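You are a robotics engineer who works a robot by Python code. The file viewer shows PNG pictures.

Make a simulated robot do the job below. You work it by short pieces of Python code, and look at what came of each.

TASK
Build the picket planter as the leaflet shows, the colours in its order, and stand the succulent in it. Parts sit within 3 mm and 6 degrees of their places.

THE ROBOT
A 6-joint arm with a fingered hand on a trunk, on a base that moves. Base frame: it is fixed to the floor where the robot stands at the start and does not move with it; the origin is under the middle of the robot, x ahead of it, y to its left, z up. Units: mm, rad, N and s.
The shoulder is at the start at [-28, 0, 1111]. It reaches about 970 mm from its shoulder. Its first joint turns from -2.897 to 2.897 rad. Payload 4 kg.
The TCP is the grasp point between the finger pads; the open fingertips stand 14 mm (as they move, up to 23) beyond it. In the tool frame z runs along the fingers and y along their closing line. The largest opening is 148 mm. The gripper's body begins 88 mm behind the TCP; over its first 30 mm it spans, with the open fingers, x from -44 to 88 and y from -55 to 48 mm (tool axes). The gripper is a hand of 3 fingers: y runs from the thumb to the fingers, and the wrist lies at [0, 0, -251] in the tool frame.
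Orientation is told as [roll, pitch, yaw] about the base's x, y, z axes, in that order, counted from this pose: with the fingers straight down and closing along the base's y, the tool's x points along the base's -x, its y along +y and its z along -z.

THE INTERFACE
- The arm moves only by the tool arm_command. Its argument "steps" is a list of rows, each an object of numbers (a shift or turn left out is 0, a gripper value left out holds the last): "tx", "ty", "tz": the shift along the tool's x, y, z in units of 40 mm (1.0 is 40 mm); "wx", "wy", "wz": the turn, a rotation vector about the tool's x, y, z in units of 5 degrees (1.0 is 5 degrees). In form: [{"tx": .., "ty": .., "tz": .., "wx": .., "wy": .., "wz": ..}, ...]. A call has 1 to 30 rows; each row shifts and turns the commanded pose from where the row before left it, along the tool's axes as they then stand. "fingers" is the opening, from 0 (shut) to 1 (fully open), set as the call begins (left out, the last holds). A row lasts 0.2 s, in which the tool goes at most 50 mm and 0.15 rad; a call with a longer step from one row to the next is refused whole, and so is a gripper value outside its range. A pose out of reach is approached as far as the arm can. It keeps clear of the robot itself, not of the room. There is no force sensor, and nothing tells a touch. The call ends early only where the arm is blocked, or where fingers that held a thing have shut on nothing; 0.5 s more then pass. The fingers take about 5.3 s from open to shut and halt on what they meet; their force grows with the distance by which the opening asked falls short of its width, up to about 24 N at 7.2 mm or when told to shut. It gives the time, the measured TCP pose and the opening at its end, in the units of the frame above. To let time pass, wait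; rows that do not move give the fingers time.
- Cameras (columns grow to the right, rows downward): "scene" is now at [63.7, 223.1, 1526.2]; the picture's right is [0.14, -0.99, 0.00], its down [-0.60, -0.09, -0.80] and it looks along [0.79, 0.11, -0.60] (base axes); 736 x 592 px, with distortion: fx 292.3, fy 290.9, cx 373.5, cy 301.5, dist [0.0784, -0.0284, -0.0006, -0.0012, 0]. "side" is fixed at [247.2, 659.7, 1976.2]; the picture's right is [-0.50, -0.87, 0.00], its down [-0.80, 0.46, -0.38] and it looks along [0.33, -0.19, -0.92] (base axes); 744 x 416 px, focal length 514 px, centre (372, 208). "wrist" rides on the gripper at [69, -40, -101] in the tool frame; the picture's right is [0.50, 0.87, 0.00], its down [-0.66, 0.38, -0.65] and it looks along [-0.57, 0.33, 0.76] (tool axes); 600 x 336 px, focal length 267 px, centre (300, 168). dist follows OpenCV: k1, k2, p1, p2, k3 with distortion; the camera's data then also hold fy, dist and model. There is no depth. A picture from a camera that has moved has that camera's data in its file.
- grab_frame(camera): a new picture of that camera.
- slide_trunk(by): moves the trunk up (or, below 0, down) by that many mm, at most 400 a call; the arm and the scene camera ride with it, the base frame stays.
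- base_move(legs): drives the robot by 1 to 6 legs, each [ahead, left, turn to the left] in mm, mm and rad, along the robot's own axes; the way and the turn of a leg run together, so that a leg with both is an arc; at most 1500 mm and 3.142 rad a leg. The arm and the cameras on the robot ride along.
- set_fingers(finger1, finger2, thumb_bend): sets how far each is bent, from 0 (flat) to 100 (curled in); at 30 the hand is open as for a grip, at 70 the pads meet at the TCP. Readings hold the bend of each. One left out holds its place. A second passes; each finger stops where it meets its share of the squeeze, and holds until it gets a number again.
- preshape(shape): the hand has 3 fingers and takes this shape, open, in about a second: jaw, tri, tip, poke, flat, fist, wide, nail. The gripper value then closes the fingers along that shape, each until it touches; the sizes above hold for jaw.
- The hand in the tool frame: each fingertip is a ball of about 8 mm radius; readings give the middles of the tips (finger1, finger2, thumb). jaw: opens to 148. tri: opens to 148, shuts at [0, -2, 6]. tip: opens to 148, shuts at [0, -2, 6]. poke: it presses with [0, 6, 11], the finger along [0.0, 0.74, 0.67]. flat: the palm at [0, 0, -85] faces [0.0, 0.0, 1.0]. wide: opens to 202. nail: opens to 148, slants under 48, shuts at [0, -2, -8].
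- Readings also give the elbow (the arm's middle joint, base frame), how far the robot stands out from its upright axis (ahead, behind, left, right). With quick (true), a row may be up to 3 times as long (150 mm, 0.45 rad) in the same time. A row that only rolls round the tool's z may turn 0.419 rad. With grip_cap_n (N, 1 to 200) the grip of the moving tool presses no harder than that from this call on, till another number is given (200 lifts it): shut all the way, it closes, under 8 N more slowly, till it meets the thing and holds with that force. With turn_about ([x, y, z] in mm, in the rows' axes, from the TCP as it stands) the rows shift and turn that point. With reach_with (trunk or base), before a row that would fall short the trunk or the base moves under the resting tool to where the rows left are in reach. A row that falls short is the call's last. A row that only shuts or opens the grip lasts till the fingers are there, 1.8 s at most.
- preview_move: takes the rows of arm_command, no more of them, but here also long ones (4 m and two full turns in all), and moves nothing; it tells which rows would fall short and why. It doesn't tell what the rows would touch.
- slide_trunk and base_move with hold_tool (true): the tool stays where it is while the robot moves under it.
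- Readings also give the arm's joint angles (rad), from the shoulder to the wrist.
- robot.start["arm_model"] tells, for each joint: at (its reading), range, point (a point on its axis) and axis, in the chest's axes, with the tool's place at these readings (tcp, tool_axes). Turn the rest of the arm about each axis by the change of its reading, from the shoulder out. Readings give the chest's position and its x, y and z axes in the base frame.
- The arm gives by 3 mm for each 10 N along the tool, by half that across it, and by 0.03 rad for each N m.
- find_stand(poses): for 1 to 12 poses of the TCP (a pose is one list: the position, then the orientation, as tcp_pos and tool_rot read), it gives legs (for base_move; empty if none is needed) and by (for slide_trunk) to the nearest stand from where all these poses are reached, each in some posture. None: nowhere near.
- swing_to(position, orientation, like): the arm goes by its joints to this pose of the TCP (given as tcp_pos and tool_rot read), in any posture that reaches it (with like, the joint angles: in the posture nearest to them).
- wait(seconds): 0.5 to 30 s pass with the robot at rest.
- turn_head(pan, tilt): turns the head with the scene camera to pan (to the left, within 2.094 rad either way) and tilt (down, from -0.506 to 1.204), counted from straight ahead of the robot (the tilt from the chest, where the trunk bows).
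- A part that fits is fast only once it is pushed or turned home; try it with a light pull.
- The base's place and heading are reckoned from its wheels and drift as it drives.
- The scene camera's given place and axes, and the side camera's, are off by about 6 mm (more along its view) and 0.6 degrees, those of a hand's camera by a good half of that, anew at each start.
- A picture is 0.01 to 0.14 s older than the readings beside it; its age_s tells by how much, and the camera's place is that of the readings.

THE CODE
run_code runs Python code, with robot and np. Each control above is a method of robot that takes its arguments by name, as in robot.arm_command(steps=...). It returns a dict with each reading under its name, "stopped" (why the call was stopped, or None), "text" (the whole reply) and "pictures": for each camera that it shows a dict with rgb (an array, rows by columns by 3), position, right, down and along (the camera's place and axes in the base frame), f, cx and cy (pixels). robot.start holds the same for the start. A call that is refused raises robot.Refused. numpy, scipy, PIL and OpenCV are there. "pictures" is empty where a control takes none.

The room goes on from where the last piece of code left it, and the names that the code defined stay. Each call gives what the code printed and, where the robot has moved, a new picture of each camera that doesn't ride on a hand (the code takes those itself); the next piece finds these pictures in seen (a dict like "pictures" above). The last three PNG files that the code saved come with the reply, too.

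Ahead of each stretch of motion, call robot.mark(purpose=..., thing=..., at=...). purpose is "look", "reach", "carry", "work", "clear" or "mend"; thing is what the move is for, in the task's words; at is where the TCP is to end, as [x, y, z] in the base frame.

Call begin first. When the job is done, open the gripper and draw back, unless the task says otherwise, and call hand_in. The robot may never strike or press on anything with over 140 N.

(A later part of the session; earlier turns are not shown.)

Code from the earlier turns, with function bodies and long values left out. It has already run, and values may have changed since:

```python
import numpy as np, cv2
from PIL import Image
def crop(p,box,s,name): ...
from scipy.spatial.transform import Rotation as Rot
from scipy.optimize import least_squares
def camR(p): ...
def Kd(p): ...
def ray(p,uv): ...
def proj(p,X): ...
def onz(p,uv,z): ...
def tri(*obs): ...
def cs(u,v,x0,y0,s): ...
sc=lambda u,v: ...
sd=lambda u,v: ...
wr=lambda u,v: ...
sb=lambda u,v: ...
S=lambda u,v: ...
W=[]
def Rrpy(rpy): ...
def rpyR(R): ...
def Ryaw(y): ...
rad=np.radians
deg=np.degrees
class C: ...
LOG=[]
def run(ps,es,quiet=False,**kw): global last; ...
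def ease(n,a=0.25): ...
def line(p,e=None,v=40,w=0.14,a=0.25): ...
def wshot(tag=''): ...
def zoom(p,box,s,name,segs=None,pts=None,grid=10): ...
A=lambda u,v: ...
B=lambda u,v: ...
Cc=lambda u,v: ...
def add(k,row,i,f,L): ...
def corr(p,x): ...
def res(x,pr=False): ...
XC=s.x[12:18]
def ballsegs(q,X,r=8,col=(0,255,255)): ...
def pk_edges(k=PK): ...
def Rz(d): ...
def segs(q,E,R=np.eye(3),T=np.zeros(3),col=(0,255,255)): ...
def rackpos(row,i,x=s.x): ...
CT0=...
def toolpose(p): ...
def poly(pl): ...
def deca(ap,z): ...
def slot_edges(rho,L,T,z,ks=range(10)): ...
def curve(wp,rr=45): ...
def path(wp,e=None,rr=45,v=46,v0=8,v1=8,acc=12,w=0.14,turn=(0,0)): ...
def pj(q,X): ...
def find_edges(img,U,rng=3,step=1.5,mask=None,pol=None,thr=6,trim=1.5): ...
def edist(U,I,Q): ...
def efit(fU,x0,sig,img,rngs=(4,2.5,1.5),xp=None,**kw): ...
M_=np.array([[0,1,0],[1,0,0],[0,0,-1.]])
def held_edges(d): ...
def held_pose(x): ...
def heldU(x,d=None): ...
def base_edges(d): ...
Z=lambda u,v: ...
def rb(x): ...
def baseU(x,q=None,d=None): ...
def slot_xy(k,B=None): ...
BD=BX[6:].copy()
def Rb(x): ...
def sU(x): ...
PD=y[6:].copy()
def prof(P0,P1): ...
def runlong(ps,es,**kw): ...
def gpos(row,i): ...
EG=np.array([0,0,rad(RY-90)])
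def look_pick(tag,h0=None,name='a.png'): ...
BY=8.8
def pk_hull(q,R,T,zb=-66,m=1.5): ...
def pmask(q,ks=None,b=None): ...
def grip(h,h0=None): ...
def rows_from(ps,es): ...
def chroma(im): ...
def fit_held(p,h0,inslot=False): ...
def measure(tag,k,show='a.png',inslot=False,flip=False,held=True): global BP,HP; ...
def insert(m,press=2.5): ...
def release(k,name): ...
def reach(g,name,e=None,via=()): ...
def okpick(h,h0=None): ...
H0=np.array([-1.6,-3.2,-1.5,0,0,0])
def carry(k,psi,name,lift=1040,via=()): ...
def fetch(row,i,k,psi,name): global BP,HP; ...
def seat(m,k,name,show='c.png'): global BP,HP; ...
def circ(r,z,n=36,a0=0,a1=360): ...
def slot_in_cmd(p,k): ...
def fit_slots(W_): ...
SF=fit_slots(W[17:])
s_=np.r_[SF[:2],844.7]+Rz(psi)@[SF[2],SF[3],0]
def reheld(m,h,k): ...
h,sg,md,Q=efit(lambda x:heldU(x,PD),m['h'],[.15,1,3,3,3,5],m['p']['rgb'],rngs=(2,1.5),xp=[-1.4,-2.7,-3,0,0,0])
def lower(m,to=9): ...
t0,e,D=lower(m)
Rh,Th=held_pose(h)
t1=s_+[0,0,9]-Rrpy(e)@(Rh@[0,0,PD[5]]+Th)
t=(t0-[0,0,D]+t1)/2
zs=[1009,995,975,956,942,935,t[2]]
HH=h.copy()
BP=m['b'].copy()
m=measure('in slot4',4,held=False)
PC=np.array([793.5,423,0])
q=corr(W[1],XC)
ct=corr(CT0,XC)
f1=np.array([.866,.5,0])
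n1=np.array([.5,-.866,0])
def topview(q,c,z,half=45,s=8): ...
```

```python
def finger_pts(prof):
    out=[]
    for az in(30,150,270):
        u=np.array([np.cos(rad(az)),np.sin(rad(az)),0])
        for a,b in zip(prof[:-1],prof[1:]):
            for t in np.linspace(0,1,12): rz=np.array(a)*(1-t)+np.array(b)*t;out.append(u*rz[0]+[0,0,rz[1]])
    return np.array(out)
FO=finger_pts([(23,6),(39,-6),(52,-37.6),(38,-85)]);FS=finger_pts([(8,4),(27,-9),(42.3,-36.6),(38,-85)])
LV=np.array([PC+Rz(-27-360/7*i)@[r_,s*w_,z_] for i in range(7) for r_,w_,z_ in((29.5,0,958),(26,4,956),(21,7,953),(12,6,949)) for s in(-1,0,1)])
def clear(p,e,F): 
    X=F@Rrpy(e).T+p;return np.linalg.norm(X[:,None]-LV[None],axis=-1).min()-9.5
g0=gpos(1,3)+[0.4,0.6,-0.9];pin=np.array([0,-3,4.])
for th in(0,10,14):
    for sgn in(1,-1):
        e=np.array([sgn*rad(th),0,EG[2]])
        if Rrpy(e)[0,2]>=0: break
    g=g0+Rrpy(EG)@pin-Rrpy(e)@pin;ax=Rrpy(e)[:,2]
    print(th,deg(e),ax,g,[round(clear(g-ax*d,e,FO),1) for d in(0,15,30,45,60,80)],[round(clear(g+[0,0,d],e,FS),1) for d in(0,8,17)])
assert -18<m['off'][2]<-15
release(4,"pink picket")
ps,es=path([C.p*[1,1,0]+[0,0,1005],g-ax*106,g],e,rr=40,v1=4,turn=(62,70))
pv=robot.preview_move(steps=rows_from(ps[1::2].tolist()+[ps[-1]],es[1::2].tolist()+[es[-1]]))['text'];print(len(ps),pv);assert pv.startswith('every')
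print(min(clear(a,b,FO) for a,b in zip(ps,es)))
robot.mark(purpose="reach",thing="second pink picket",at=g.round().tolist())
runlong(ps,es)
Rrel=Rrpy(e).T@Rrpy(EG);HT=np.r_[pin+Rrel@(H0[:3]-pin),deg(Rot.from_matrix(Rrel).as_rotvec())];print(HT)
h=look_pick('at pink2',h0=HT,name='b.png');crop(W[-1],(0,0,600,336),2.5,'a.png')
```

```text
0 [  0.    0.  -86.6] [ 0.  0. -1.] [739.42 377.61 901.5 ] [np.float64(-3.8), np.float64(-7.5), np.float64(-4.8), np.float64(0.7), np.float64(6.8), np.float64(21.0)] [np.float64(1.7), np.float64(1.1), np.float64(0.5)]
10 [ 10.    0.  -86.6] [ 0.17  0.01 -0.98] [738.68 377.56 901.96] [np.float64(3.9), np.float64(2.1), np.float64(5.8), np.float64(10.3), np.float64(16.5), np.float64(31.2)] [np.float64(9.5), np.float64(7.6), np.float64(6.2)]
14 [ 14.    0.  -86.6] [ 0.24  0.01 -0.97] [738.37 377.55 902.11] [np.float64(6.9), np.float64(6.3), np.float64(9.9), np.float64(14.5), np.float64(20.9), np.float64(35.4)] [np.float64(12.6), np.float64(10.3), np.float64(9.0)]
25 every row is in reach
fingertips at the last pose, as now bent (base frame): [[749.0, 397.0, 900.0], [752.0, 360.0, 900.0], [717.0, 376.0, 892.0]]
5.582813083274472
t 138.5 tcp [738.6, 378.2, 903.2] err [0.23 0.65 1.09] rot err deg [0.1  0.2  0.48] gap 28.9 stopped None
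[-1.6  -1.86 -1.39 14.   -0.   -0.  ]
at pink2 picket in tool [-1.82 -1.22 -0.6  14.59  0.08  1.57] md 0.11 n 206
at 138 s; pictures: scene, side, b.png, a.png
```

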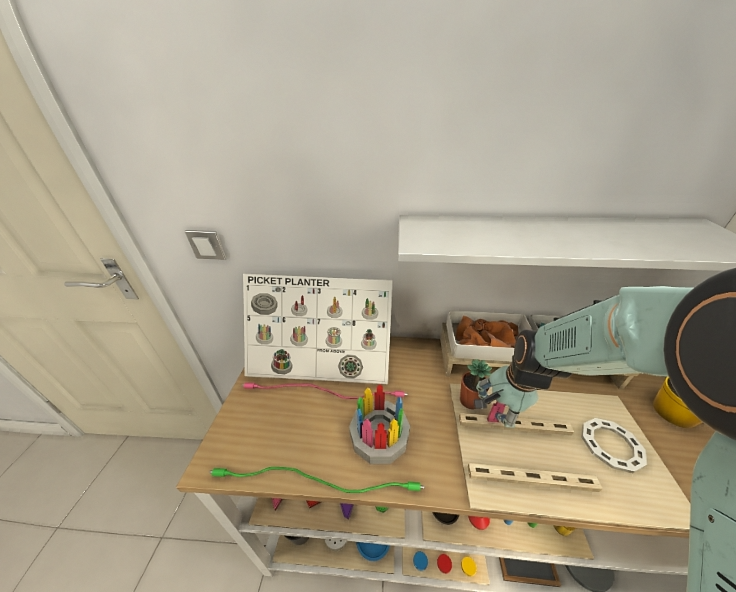

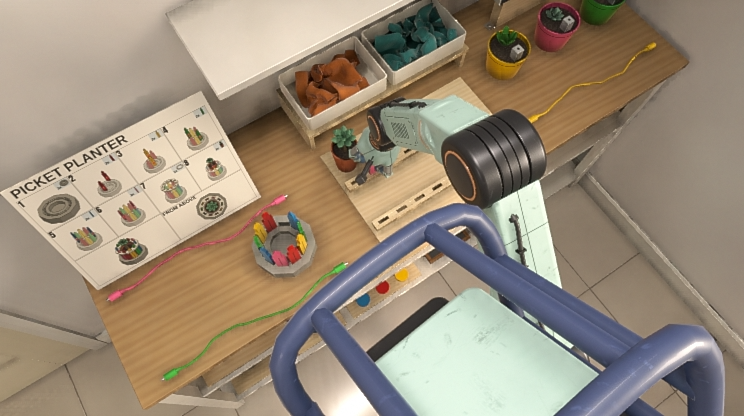

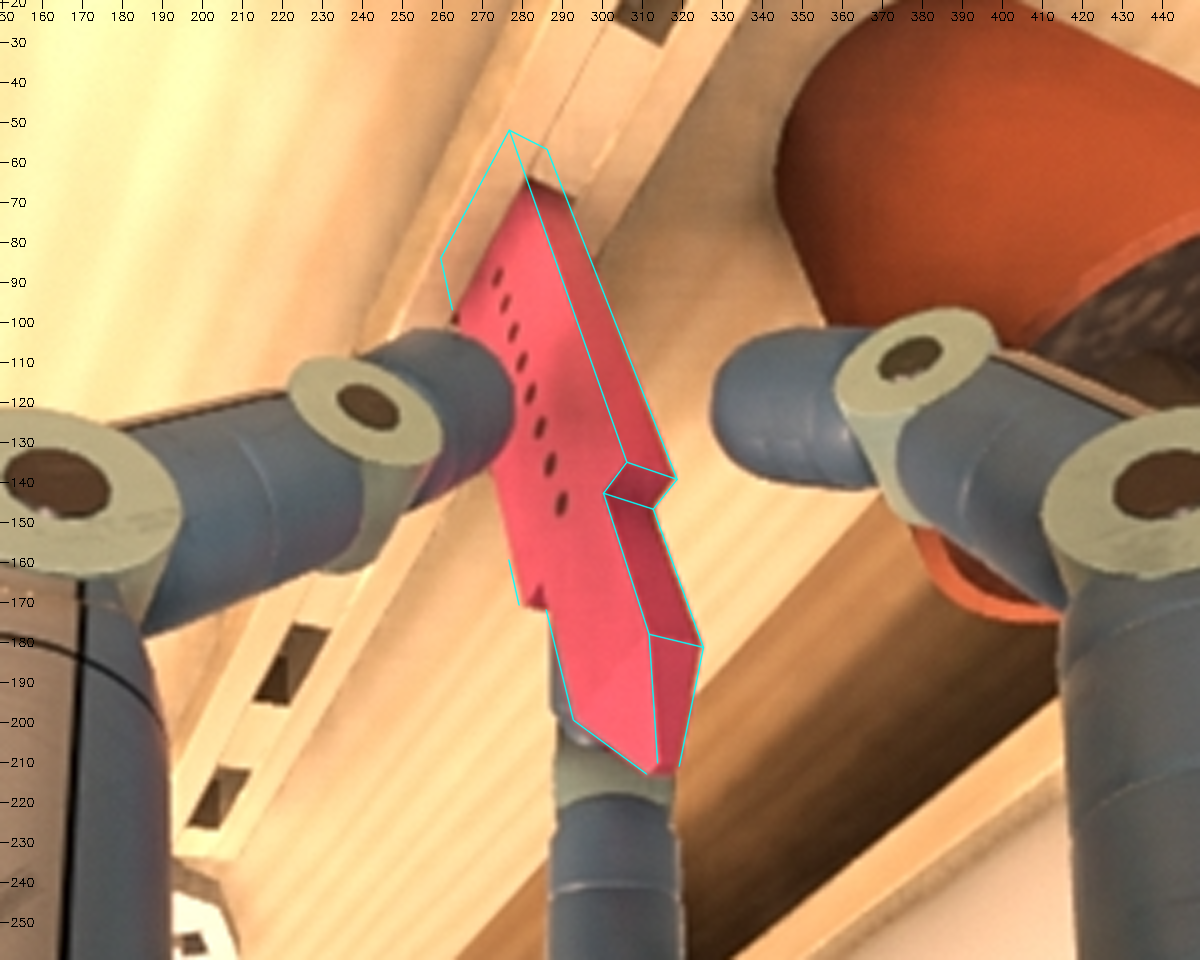

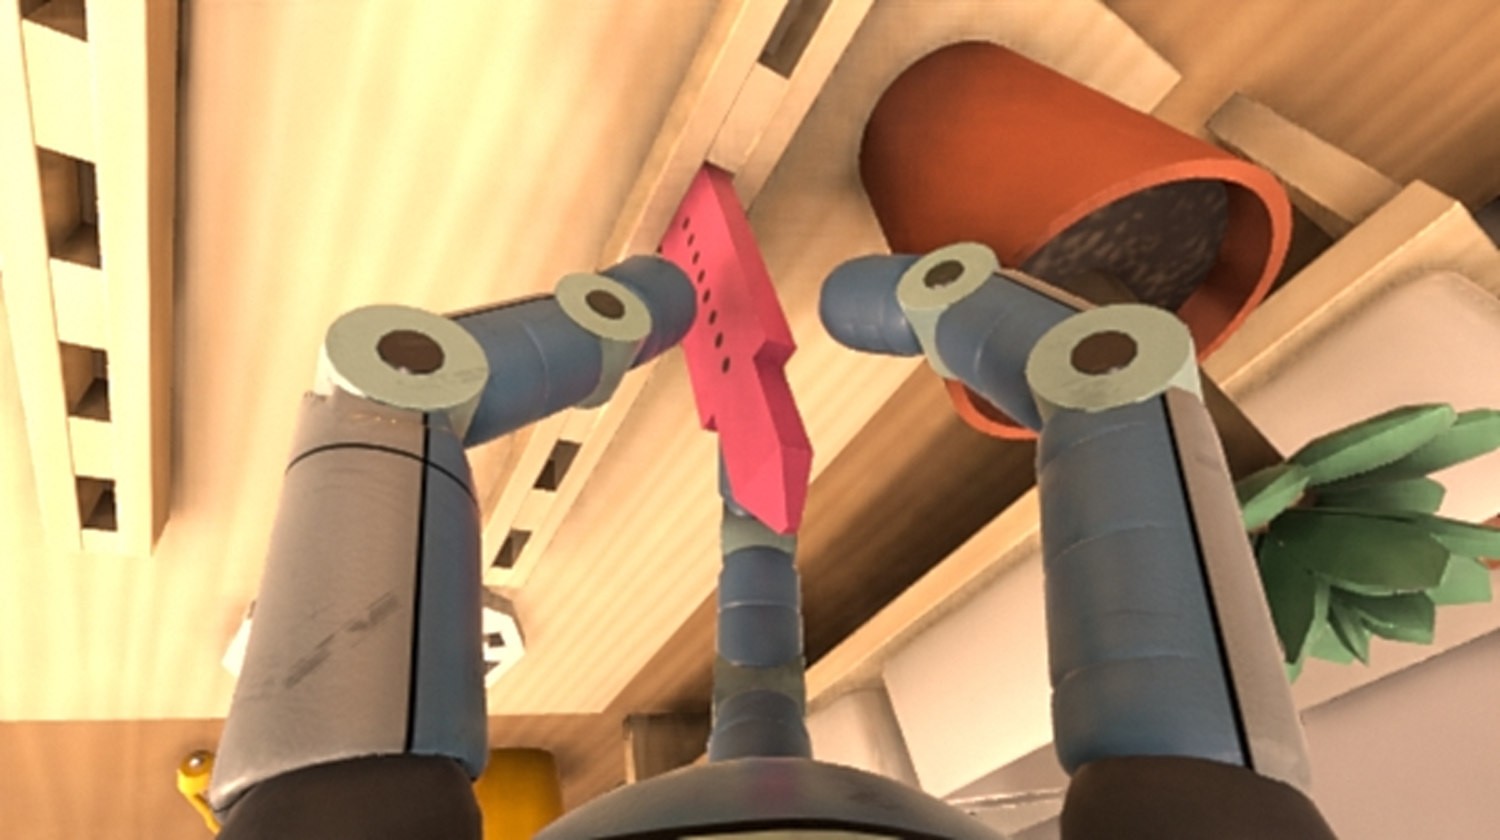

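```python
Rc=Rrpy(C.e);piv=C.p+Rc@(h[:3]-HT[:3])+Rc@pin
es=[np.array([rad(a),0,EG[2]]) for a in(12,9.5,8,8,8,8,8)];ps=[piv-Rrpy(e)@pin for e in es]
r=run(ps,es,fingers=0);print(r['fingertips'])
Rrel=Rrpy(C.e).T@Rrpy(EG);HT=np.r_[pin+Rrel@(H0[:3]-pin),deg(Rot.from_matrix(Rrel).as_rotvec())]
h=look_pick('grip pink2',h0=HT,name='b.png');okpick(h,HT)
k=9;psi=BY-36;e=np.array([rad(7),0,rad(psi-90.3)]);s_=np.r_[SF[:2],844.7]+Rz(psi)@[SF[2],SF[3],0]
tgt=s_+[0,0,106]-Rrpy([0,0,e[2]])@[-2.3,-2.5,78.6]
ps,es=path([C.p+[0,0,40],C.p+[-22,0,155],tgt*[1,1,0]+[0,0,1062],tgt],e,rr=[18,42,35],v0=4,v1=4,turn=(95,25))
print(min(clear(a,b,FS) for a,b in zip(ps,es)))
pv=robot.preview_move(steps=rows_from(ps,es))['text'];print(len(ps),pv);assert pv.startswith('every')
robot.mark(purpose="carry",thing="second pink picket",at=(tgt-[0,0,122]).round().tolist())
runlong(ps,es)
HP=np.array([-1.5,-2.2,-3,6,-.5,0]);BP=np.r_[671,650.5,844,8.8,0,0]
m=measure('high slot9 ',9);crop(m['p'],(0,0,600,336),2,'c.png')
```

```text
t 139.9 tcp [737.9, 377.1, 902.3] err [-1.77 -0.31  1.03] rot err deg [-0.19  0.25  0.43] gap 9.6 stopped None
[[5.3, 7.3, 2.8], [-4.8, 7.1, 2.8], [0.3, -11.2, 4.2]]
grip pink2 picket in tool [-1.19  0.4  -2.32  8.6  -0.13  0.24] md 0.16 n 199
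5.536254358811023
13 every row is in reach
fingertips at the last pose, as now bent (base frame): [[727.0, 629.0, 1028.0], [723.0, 620.0, 1028.0], [709.0, 632.0, 1024.0]]
t 142.9 tcp [716.9, 627.8, 1030.6] err [-2.5   0.23  1.3 ] rot err deg [-0.17  0.17  0.04] gap 9.7 stopped None
high slot9  | cam tcp-cmd [-2.96  1.28  1.36] base [669.8  649.92 841.6    8.78   0.07   0.11] md 0.07 n 114
   held [-0.9  -1.89 -3.38 -0.89 -0.78 -0.56] md 0.10 n 209 foot off (rad,tan,up) [ 10.06   0.37 111.48] rot [-1.01 -7.97  0.28]
at 143 s; pictures: scene, side, b.png, a.png, c.png
```

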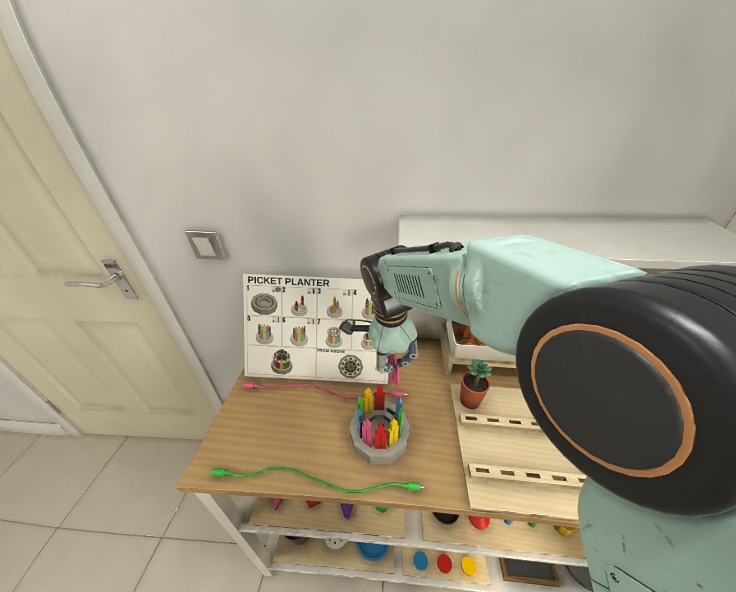

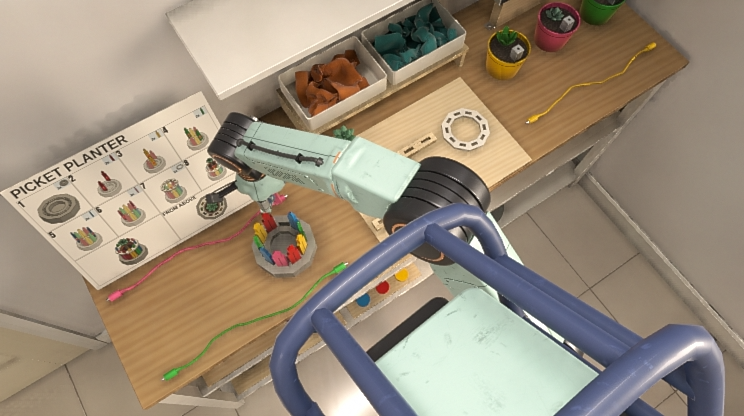

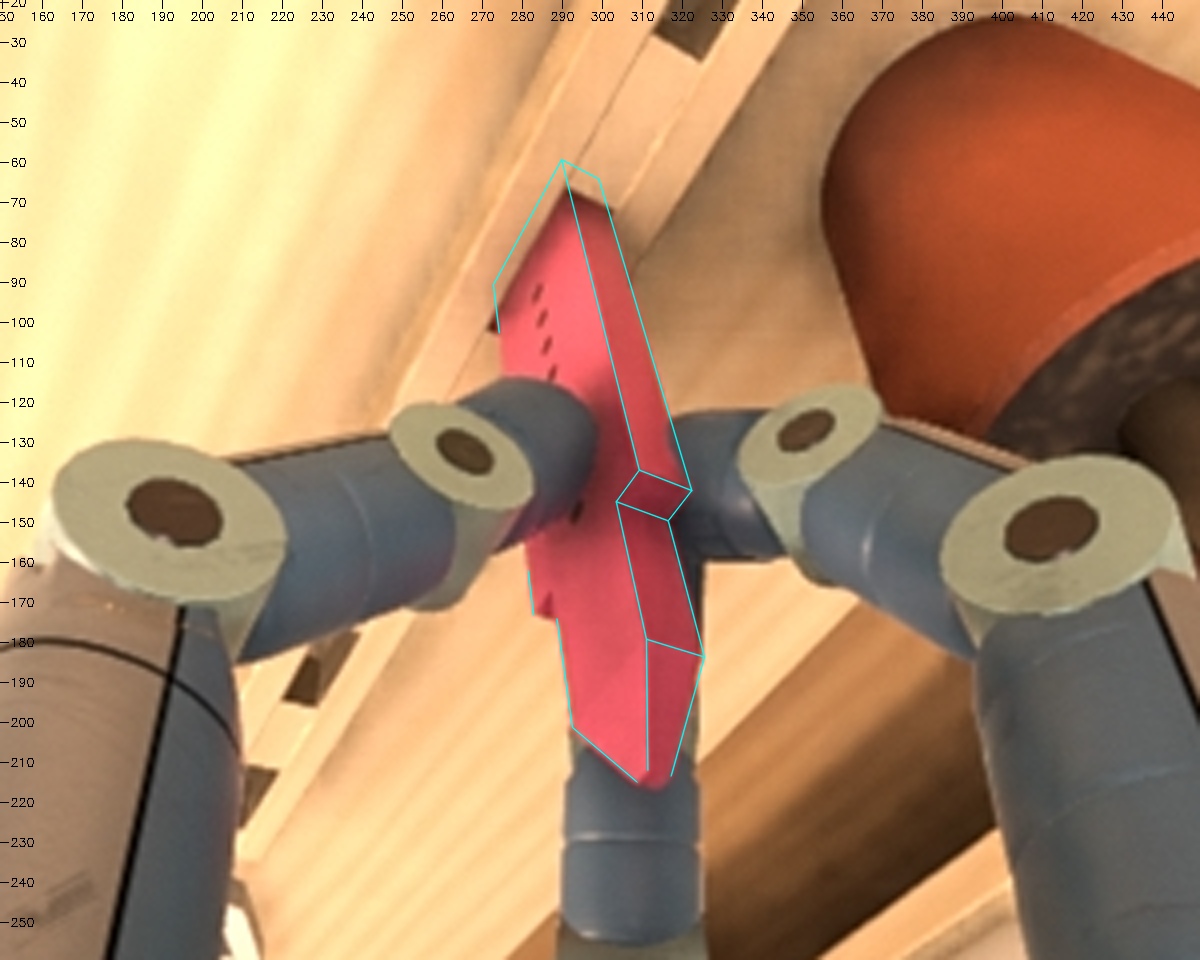

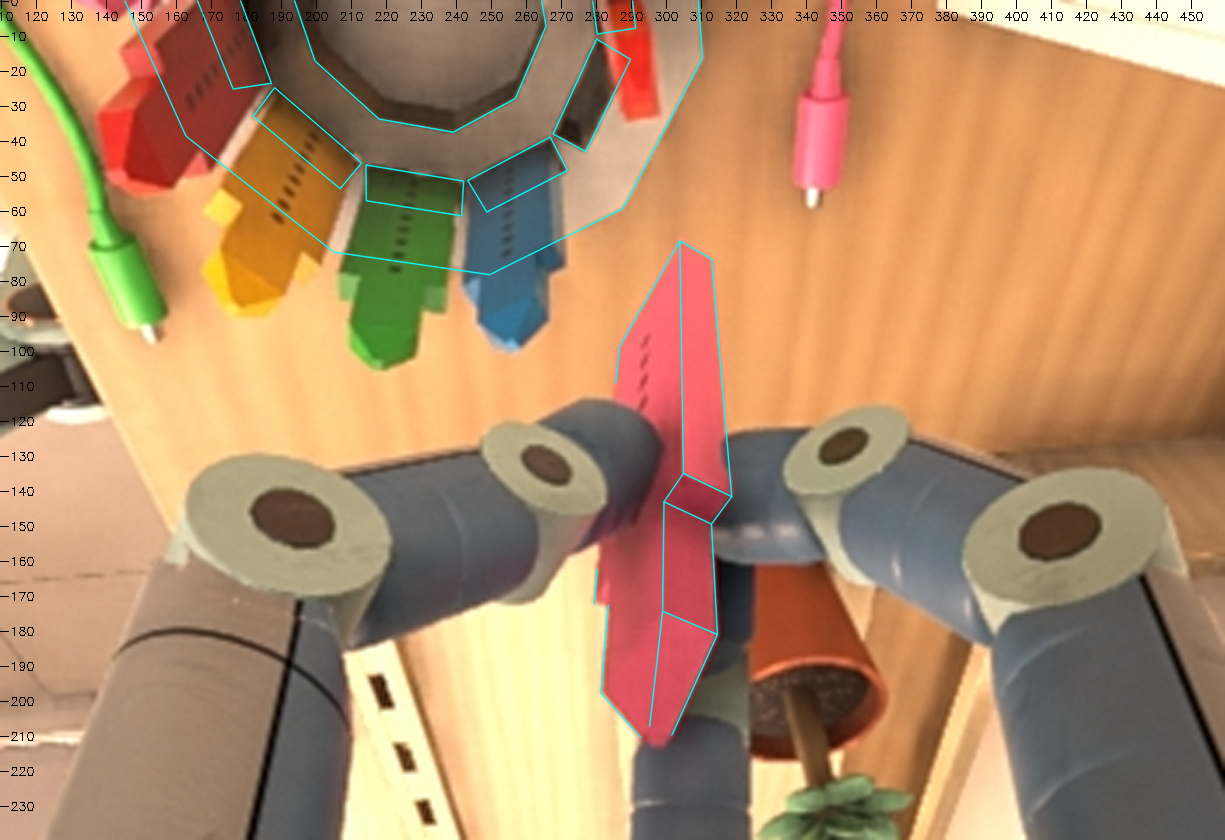

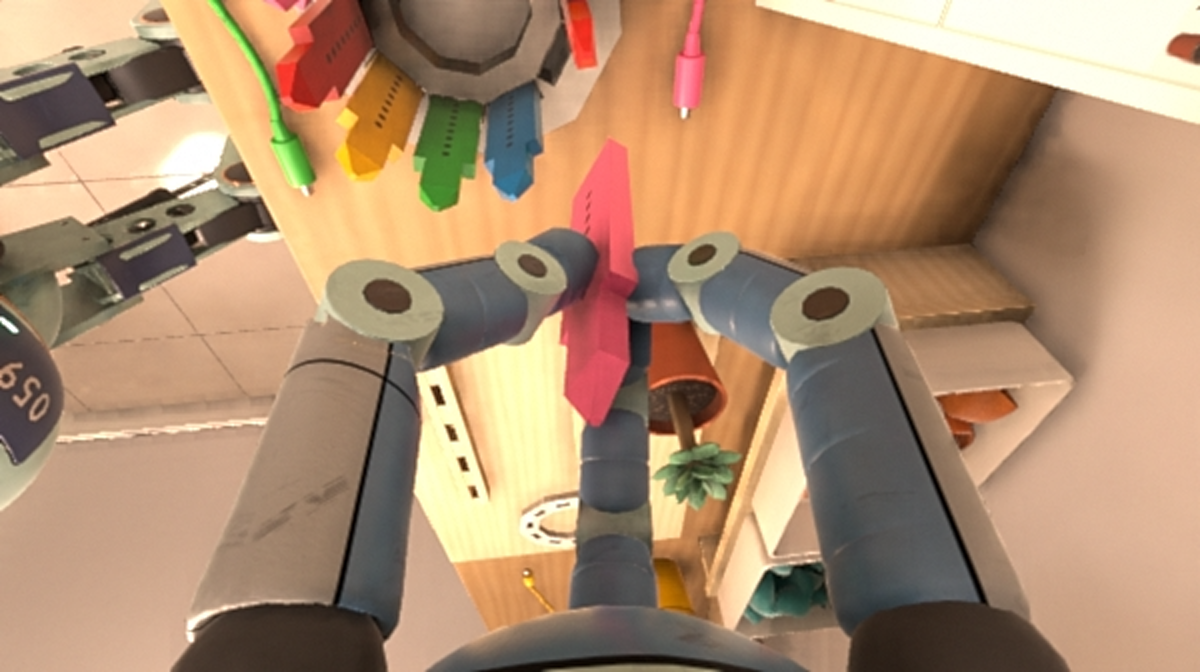

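```python
h,sg,md,Q=efit(lambda x:heldU(x,PD),m['h'],[.15,1,3,3,3,5],m['p']['rgb'],rngs=(2,1.5),xp=[-1.4,-2.3,-3,0,0,0]);print(md)
reheld(m,h,9);m['ro'][1]=(m['ro'][1]+0.3)/0.8
t0,e,D=lower(m);Rh,Th=held_pose(h);t1=s_+[0,0,9]-Rrpy(e)@(Rh@[0,0,PD[5]]+Th)
print(t0-[0,0,D],t1,deg(e));assert np.linalg.norm(t0-[0,0,D]-t1)<3
t=(t0-[0,0,D]+t1)/2;e0=C.e.copy();p0=C.p.copy()
zs=[1026,1018,1003,980,958,942,935,t[2]];fs=[.35,.8,1,1,1,1,1,1]
run([np.r_[(p0+(t-p0)*f)[:2],z] for z,f in zip(zs,fs)],[e0+(e-e0)*f for f in fs])
HH=h.copy();BP=m['b'].copy();BP[2]=844.3
m=measure('over slot9',9,held=False);reheld(m,HH,9)
zoom(m['p'],(170,0,400,230),5,'a.png',[tuple(u) for u in np.r_[heldU(HH,PD),baseU(m['b'],corr(m['p'],XC),BD)]]);
```

```text
0.12578596214940596
held [-1.27 -1.68 -2.85 -0.81 -0.63 -0.38] off [ 10.23   0.21 110.96] rot [-0.85 -7.89  0.12]
[719.1  626.58 930.43] [717.95 627.31 932.46] [  -0.59    0.55 -117.63]
t 144.7 tcp [717.9, 626.2, 932.6] err [-0.63 -0.75  1.15] rot err deg [0.11 0.05 0.18] gap 9.7 stopped None
over slot9 | cam tcp-cmd [ 0.12 -0.52 -0.05] base [671.51 650.18 844.02   8.6    0.07   0.27] md 0.10 n 167
held [-1.27 -1.68 -2.85 -0.81 -0.63 -0.38] off [ 1.64 -0.7   8.86] rot [ 0.05 -0.4   0.16]
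at 145 s; pictures: scene, side, a.png
```

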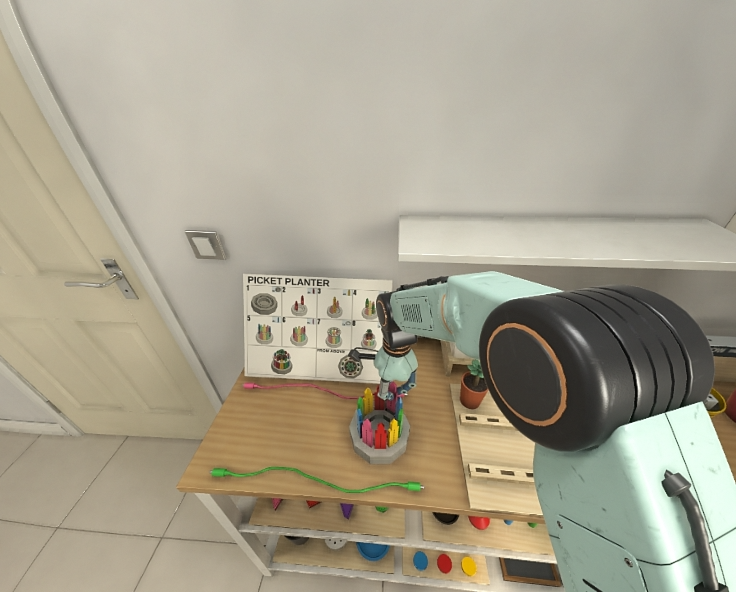

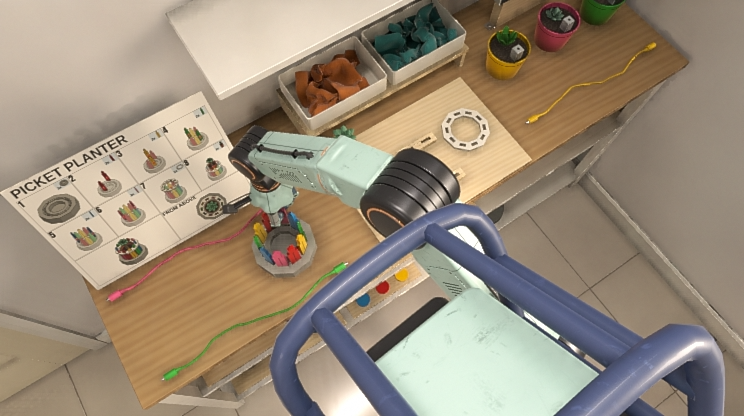

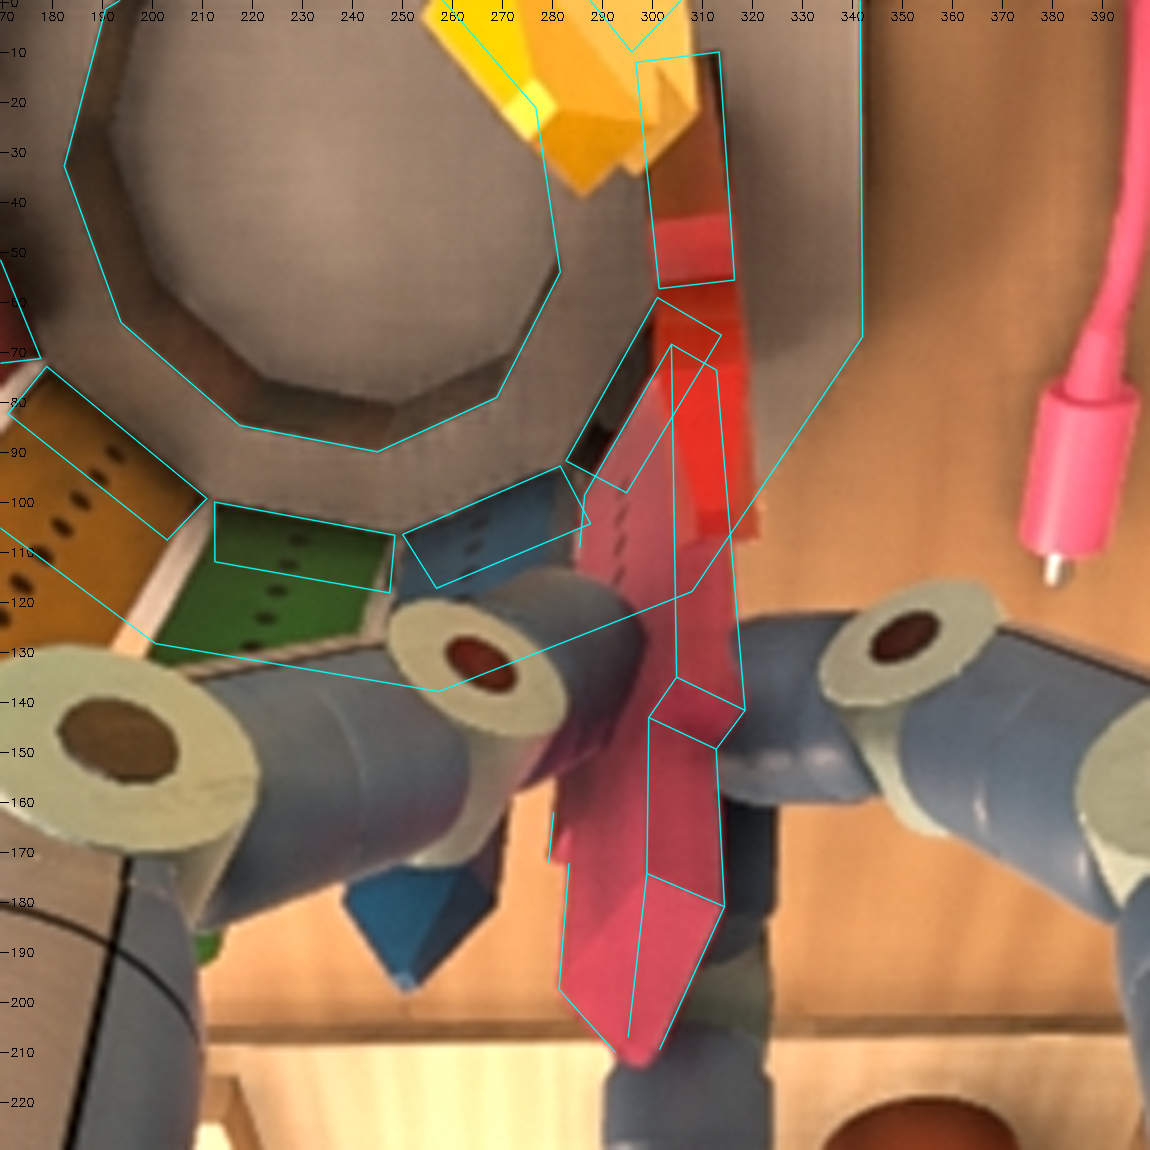

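```python
insert(m);BP=m['b'].copy()
m=measure('in slot9',9,held=False,show=None);reheld(m,HH,9)
zoom(m['p'],(170,0,400,230),3,'a.png',[tuple(u) for u in np.r_[heldU(HH,PD),baseU(m['b'],corr(m['p'],XC),BD)]]);
# true scale of my base model and camera offset from all views
A=[];y=[]
for p in W:
    if 'base' in p and not p['tag'].startswith('high'):
        R,T=toolpose(p);c=corr(p,XC)['position'];A.append(np.c_[np.eye(3),-(p['base'][:3]-c),-R[:,:2]]);y.append(c)
A=np.vstack(A);y=np.hstack(y);x=np.linalg.lstsq(A,y,rcond=None)[0];print(np.round(x,4).tolist(),np.std(y-A@x),np.round(np.sqrt(np.diag(np.linalg.inv(A.T@A)))*.6,4).tolist())
def ring_edges(d):
    rho,L,Tt,ao,ai=d[:5];return np.array(slot_edges(rho,L,Tt,0)+deca(ao,0)+deca(ai,0))
def ringU(x,q,d=None): return pj(q,ring_edges(x[6:] if d is None else d)@Rb(x).T+x[:3])
p=W[13];q=corr(p,XC);Z=lambda u,v:cs(u,v,150,20,4)
X=np.array([onz(q,Z(*u),830) for u in[(793,667),(881,722),(890,797),(832,861),(736,895)]])
def rb(x): return np.array([np.r_[x[:2],830]+Rz(x[2]-36*k)@[x[3],0,0]-X[k] for k in range(5)]).ravel()
r0=least_squares(rb,[730,110,40,48]).x;print(r0)
HO=np.zeros((336,600),np.uint8)
for pl in([(80,336),(80,318),(116,155),(128,125),(150,117),(180,121),(218,112),(245,100),(270,99),(282,115),(278,140),(245,167),(228,168),(190,183),(198,336)],
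          [(527,336),(527,318),(486,155),(478,125),(455,117),(428,119),(402,105),(390,94),(338,98),(324,115),(328,138),(365,146),(415,175),(410,336)],[(281,336),(286,165),(321,160),(328,336)]):
    cv2.fillPoly(HO,[np.array(pl)],1)
HO=HO>0
def mask_pick():
    m_=HO.astype(np.uint8)
    for hl in pk_hull(corr(CT0,XC),M_,H0[:3],m=2.5): cv2.fillConvexPoly(m_,hl,1)
    return m_>0
ims=[]
for tag,box in(('at red2',(255,155,405,265)),('at green picket',(225,195,375,305)),('at second blue picket',(150,115,300,225))):
    p=[w for w in W if w['tag']==tag][0];q=corr(p,XC)
    xr,sg,md,Q=efit(lambda x:ringU(x,q),[r0[0],r0[1],830,r0[2]%36,0,0,48.4,17,9,60,37],[5,5,5,3,.2,.2,.05,2,2,4,4],p['rgb'][...,2:],rngs=(4,3,2,1.5),mask=mask_pick(),pol=[-1]*40+[1]*10+[-1]*10 if False else None)
    print(xr,md,len(Q));ims.append(zoom(p,box,5,None,[tuple(u) for u in ringU(xr,q)]))
Image.fromarray(np.vstack([np.hstack(ims[:2]),np.hstack([ims[2],ims[2]*0])])).save('b.png')
```

```text
t 146.7 tcp [716.5, 628.4, 906.8] err [-1.41  0.28  2.8 ] rot err deg [-0.16  0.06  0.28] gap 10.1 stopped None
in slot9 | cam tcp-cmd [-0.76  0.73  2.21] base [670.74 650.75 844.18   8.65   0.06   0.  ] md 0.08 n 179
held [-1.27 -1.68 -2.85 -0.81 -0.63 -0.38] off [ -0.22   0.41 -16.7 ] rot [-0.15  0.15  0.23]
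[671.8526, 652.0506, 849.9395, 0.9689, -0.2594, -0.3593] 0.5616692807991779 [0.131, 0.1287, 0.6953, 0.004, 0.3076, 0.1314]
[727.84 110.72 102.17  48.85]
[727.45 111.32 830.74  29.9   -0.07   0.04  48.4   16.34   7.63  59.79  37.98] 0.08222083887992371 284
[726.98 110.74 832.38  29.84  -0.08   0.07  48.4   16.29   7.59  59.76  37.95] 0.06079982739058476 236
[726.25 111.29 831.9   29.86  -0.05   0.07  48.4   16.53   7.75  59.72  38.04] 0.04930066323660132 212
at 147 s; pictures: scene, side, a.png, b.png
```

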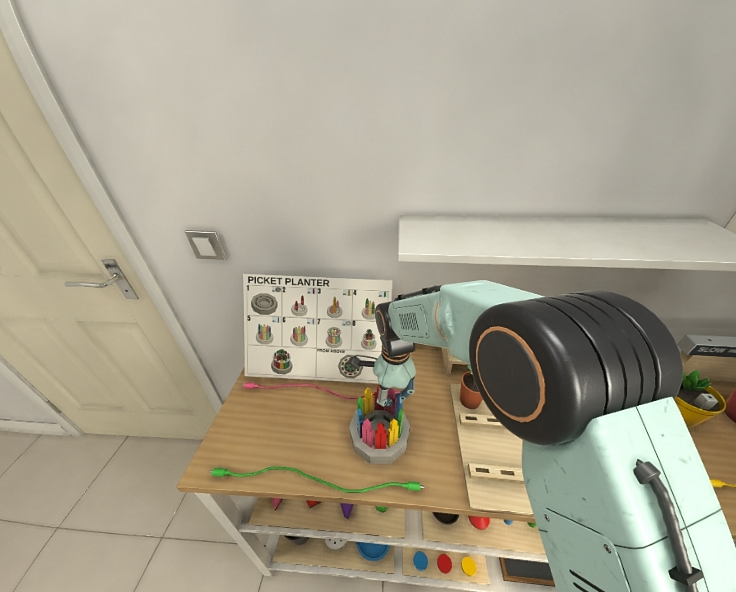

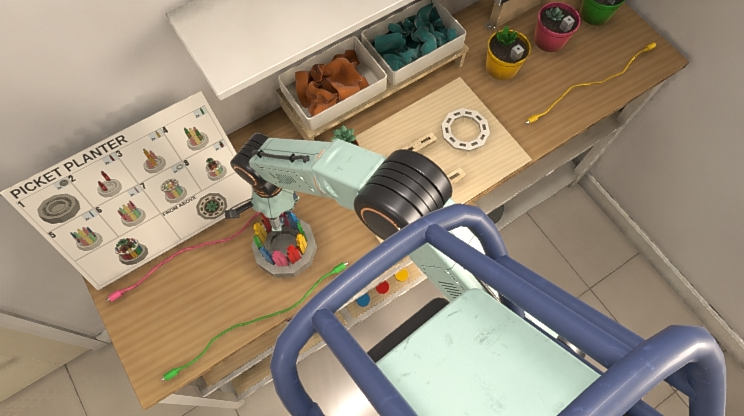

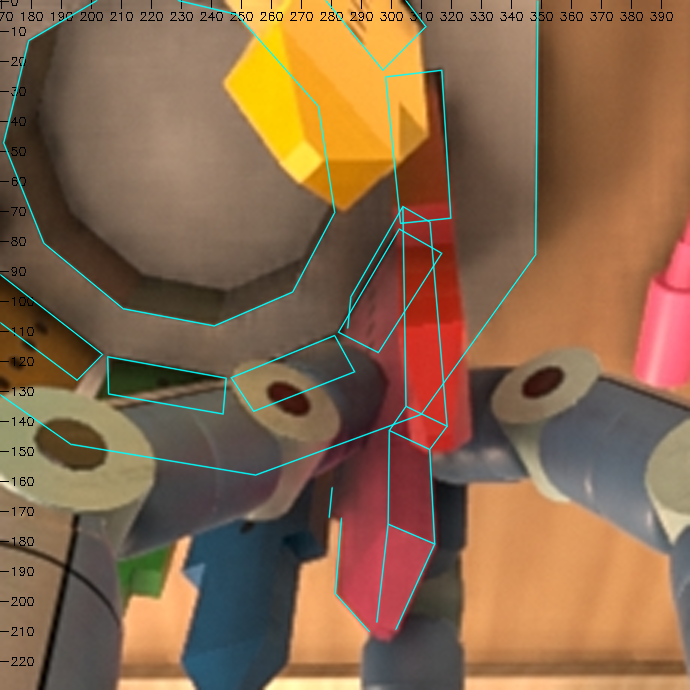

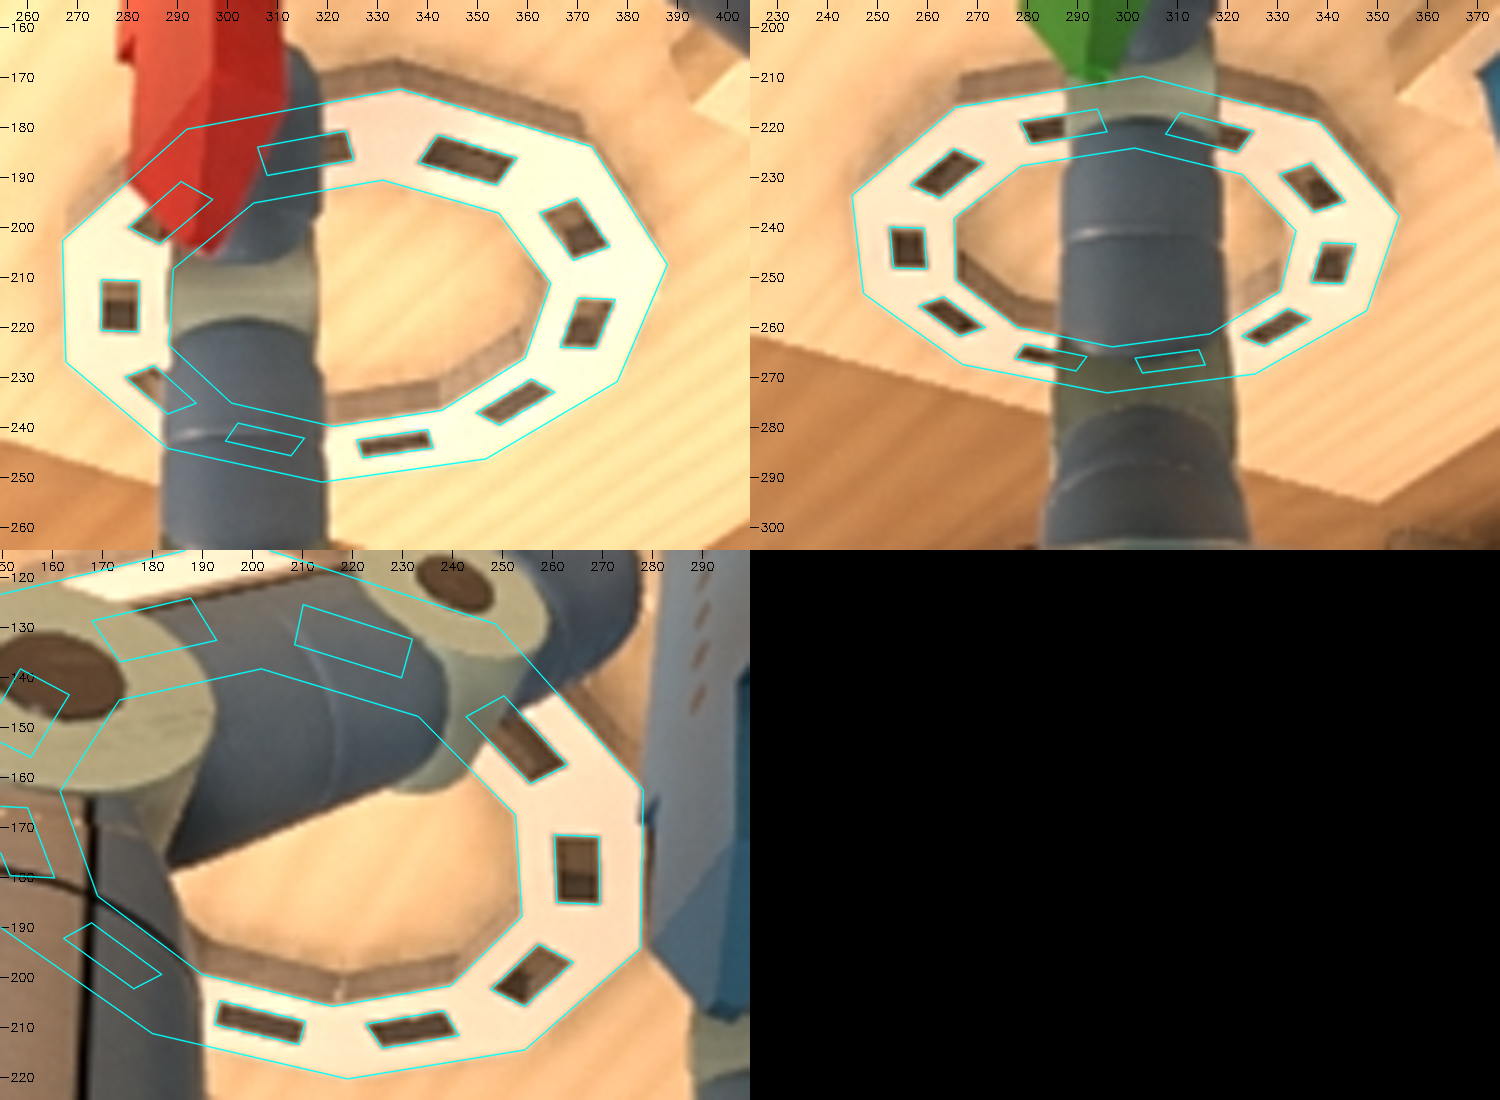

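```python
assert -18<m['off'][2]<-15
release(9,"second pink picket")
SC=0.969;BD=BD*SC;PD=PD*SC;XC=XC.copy();XC[:3]+=camR(CT0)@[-0.26,-0.36,0]
BT=np.array([671.85,652.05,849.95,8.75,0,0]);RD=np.array([48.4,16.4,7.65,59.76,38.0])*BD[0]/48.4
de=np.mean([Rot.from_matrix(Rrpy(l[2]['tool_rot'])@Rrpy(l[1]).T).as_rotvec() for l in LOG[-14:]],0);print(deg(de))
C.e=rpyR(Rot.from_rotvec(de).as_matrix()@Rrpy(C.e));C.p=C.p+[-1.3,0,0.4]
ER=np.array([0,0,rad(-6.1-90)]);g=np.array([726.6,111.3,862])
ps,es=path([C.p*[1,1,0]+[0,0,1010],[715,330,1010],g+[0,0,70],g],ER,rr=[40,100,45],v1=4,turn=(62,40))
print(len(ps),ps.round().tolist(),robot.preview_move(steps=rows_from(ps,es))['text'])
n0=int(np.argmax(ps[:,2]>962))+1
run(ps[:n0],es[:n0])
p=wshot('fence');crop(p,(0,0,600,336),2,'b.png')
robot.mark(purpose="reach",thing="top ring",at=[727,111,838])
ps,es=path([C.p+[0,-25,25],[715,330,1010],g+[0,0,70],g],ER,rr=[20,100,45],v=40,v1=4,turn=(10,40))
print(len(ps));r=run(ps,es,fingers=0.92);print(r['fingertips'])
p=wshot('over ring');crop(p,(0,0,600,336),2.5,'a.png')
```

```text
[-0.03  0.07  0.25]
18 [[717.0, 628.0, 921.0], [717.0, 628.0, 947.0], [717.0, 626.0, 984.0], [716.0, 593.0, 1010.0], [716.0, 548.0, 1010.0], [716.0, 503.0, 1010.0], [716.0, 458.0, 1010.0], [715.0, 412.0, 1010.0], [716.0, 367.0, 1007.0], [717.0, 323.0, 1000.0], [718.0, 279.0, 990.0], [720.0, 235.0, 976.0], [722.0, 193.0, 961.0], [725.0, 150.0, 946.0], [726.0, 119.0, 919.0], [727.0, 111.0, 889.0], [727.0, 111.0, 870.0], [727.0, 111.0, 862.0]] every row is in reach
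fingertips at the last pose, as now bent (base frame): [[740.0, 129.0, 856.0], [735.0, 91.0, 856.0], [704.0, 114.0, 856.0]]
t 149.1 tcp [716.3, 627.5, 984.1] err [-0.3   1.08 -0.38] rot err deg [-0.17  0.02 -0.14] gap 29.9 stopped None
18
t 153.1 tcp [725.9, 112.7, 863.9] err [-0.7  1.4  1.9] rot err deg [0.01 0.06 0.13] gap 135.5 stopped None
[[65.3, 37.7, 6.2], [-65.1, 37.9, 5.7], [-0.1, -76.0, 5.6]]
at 153 s; pictures: scene, side, b.png, a.png
```

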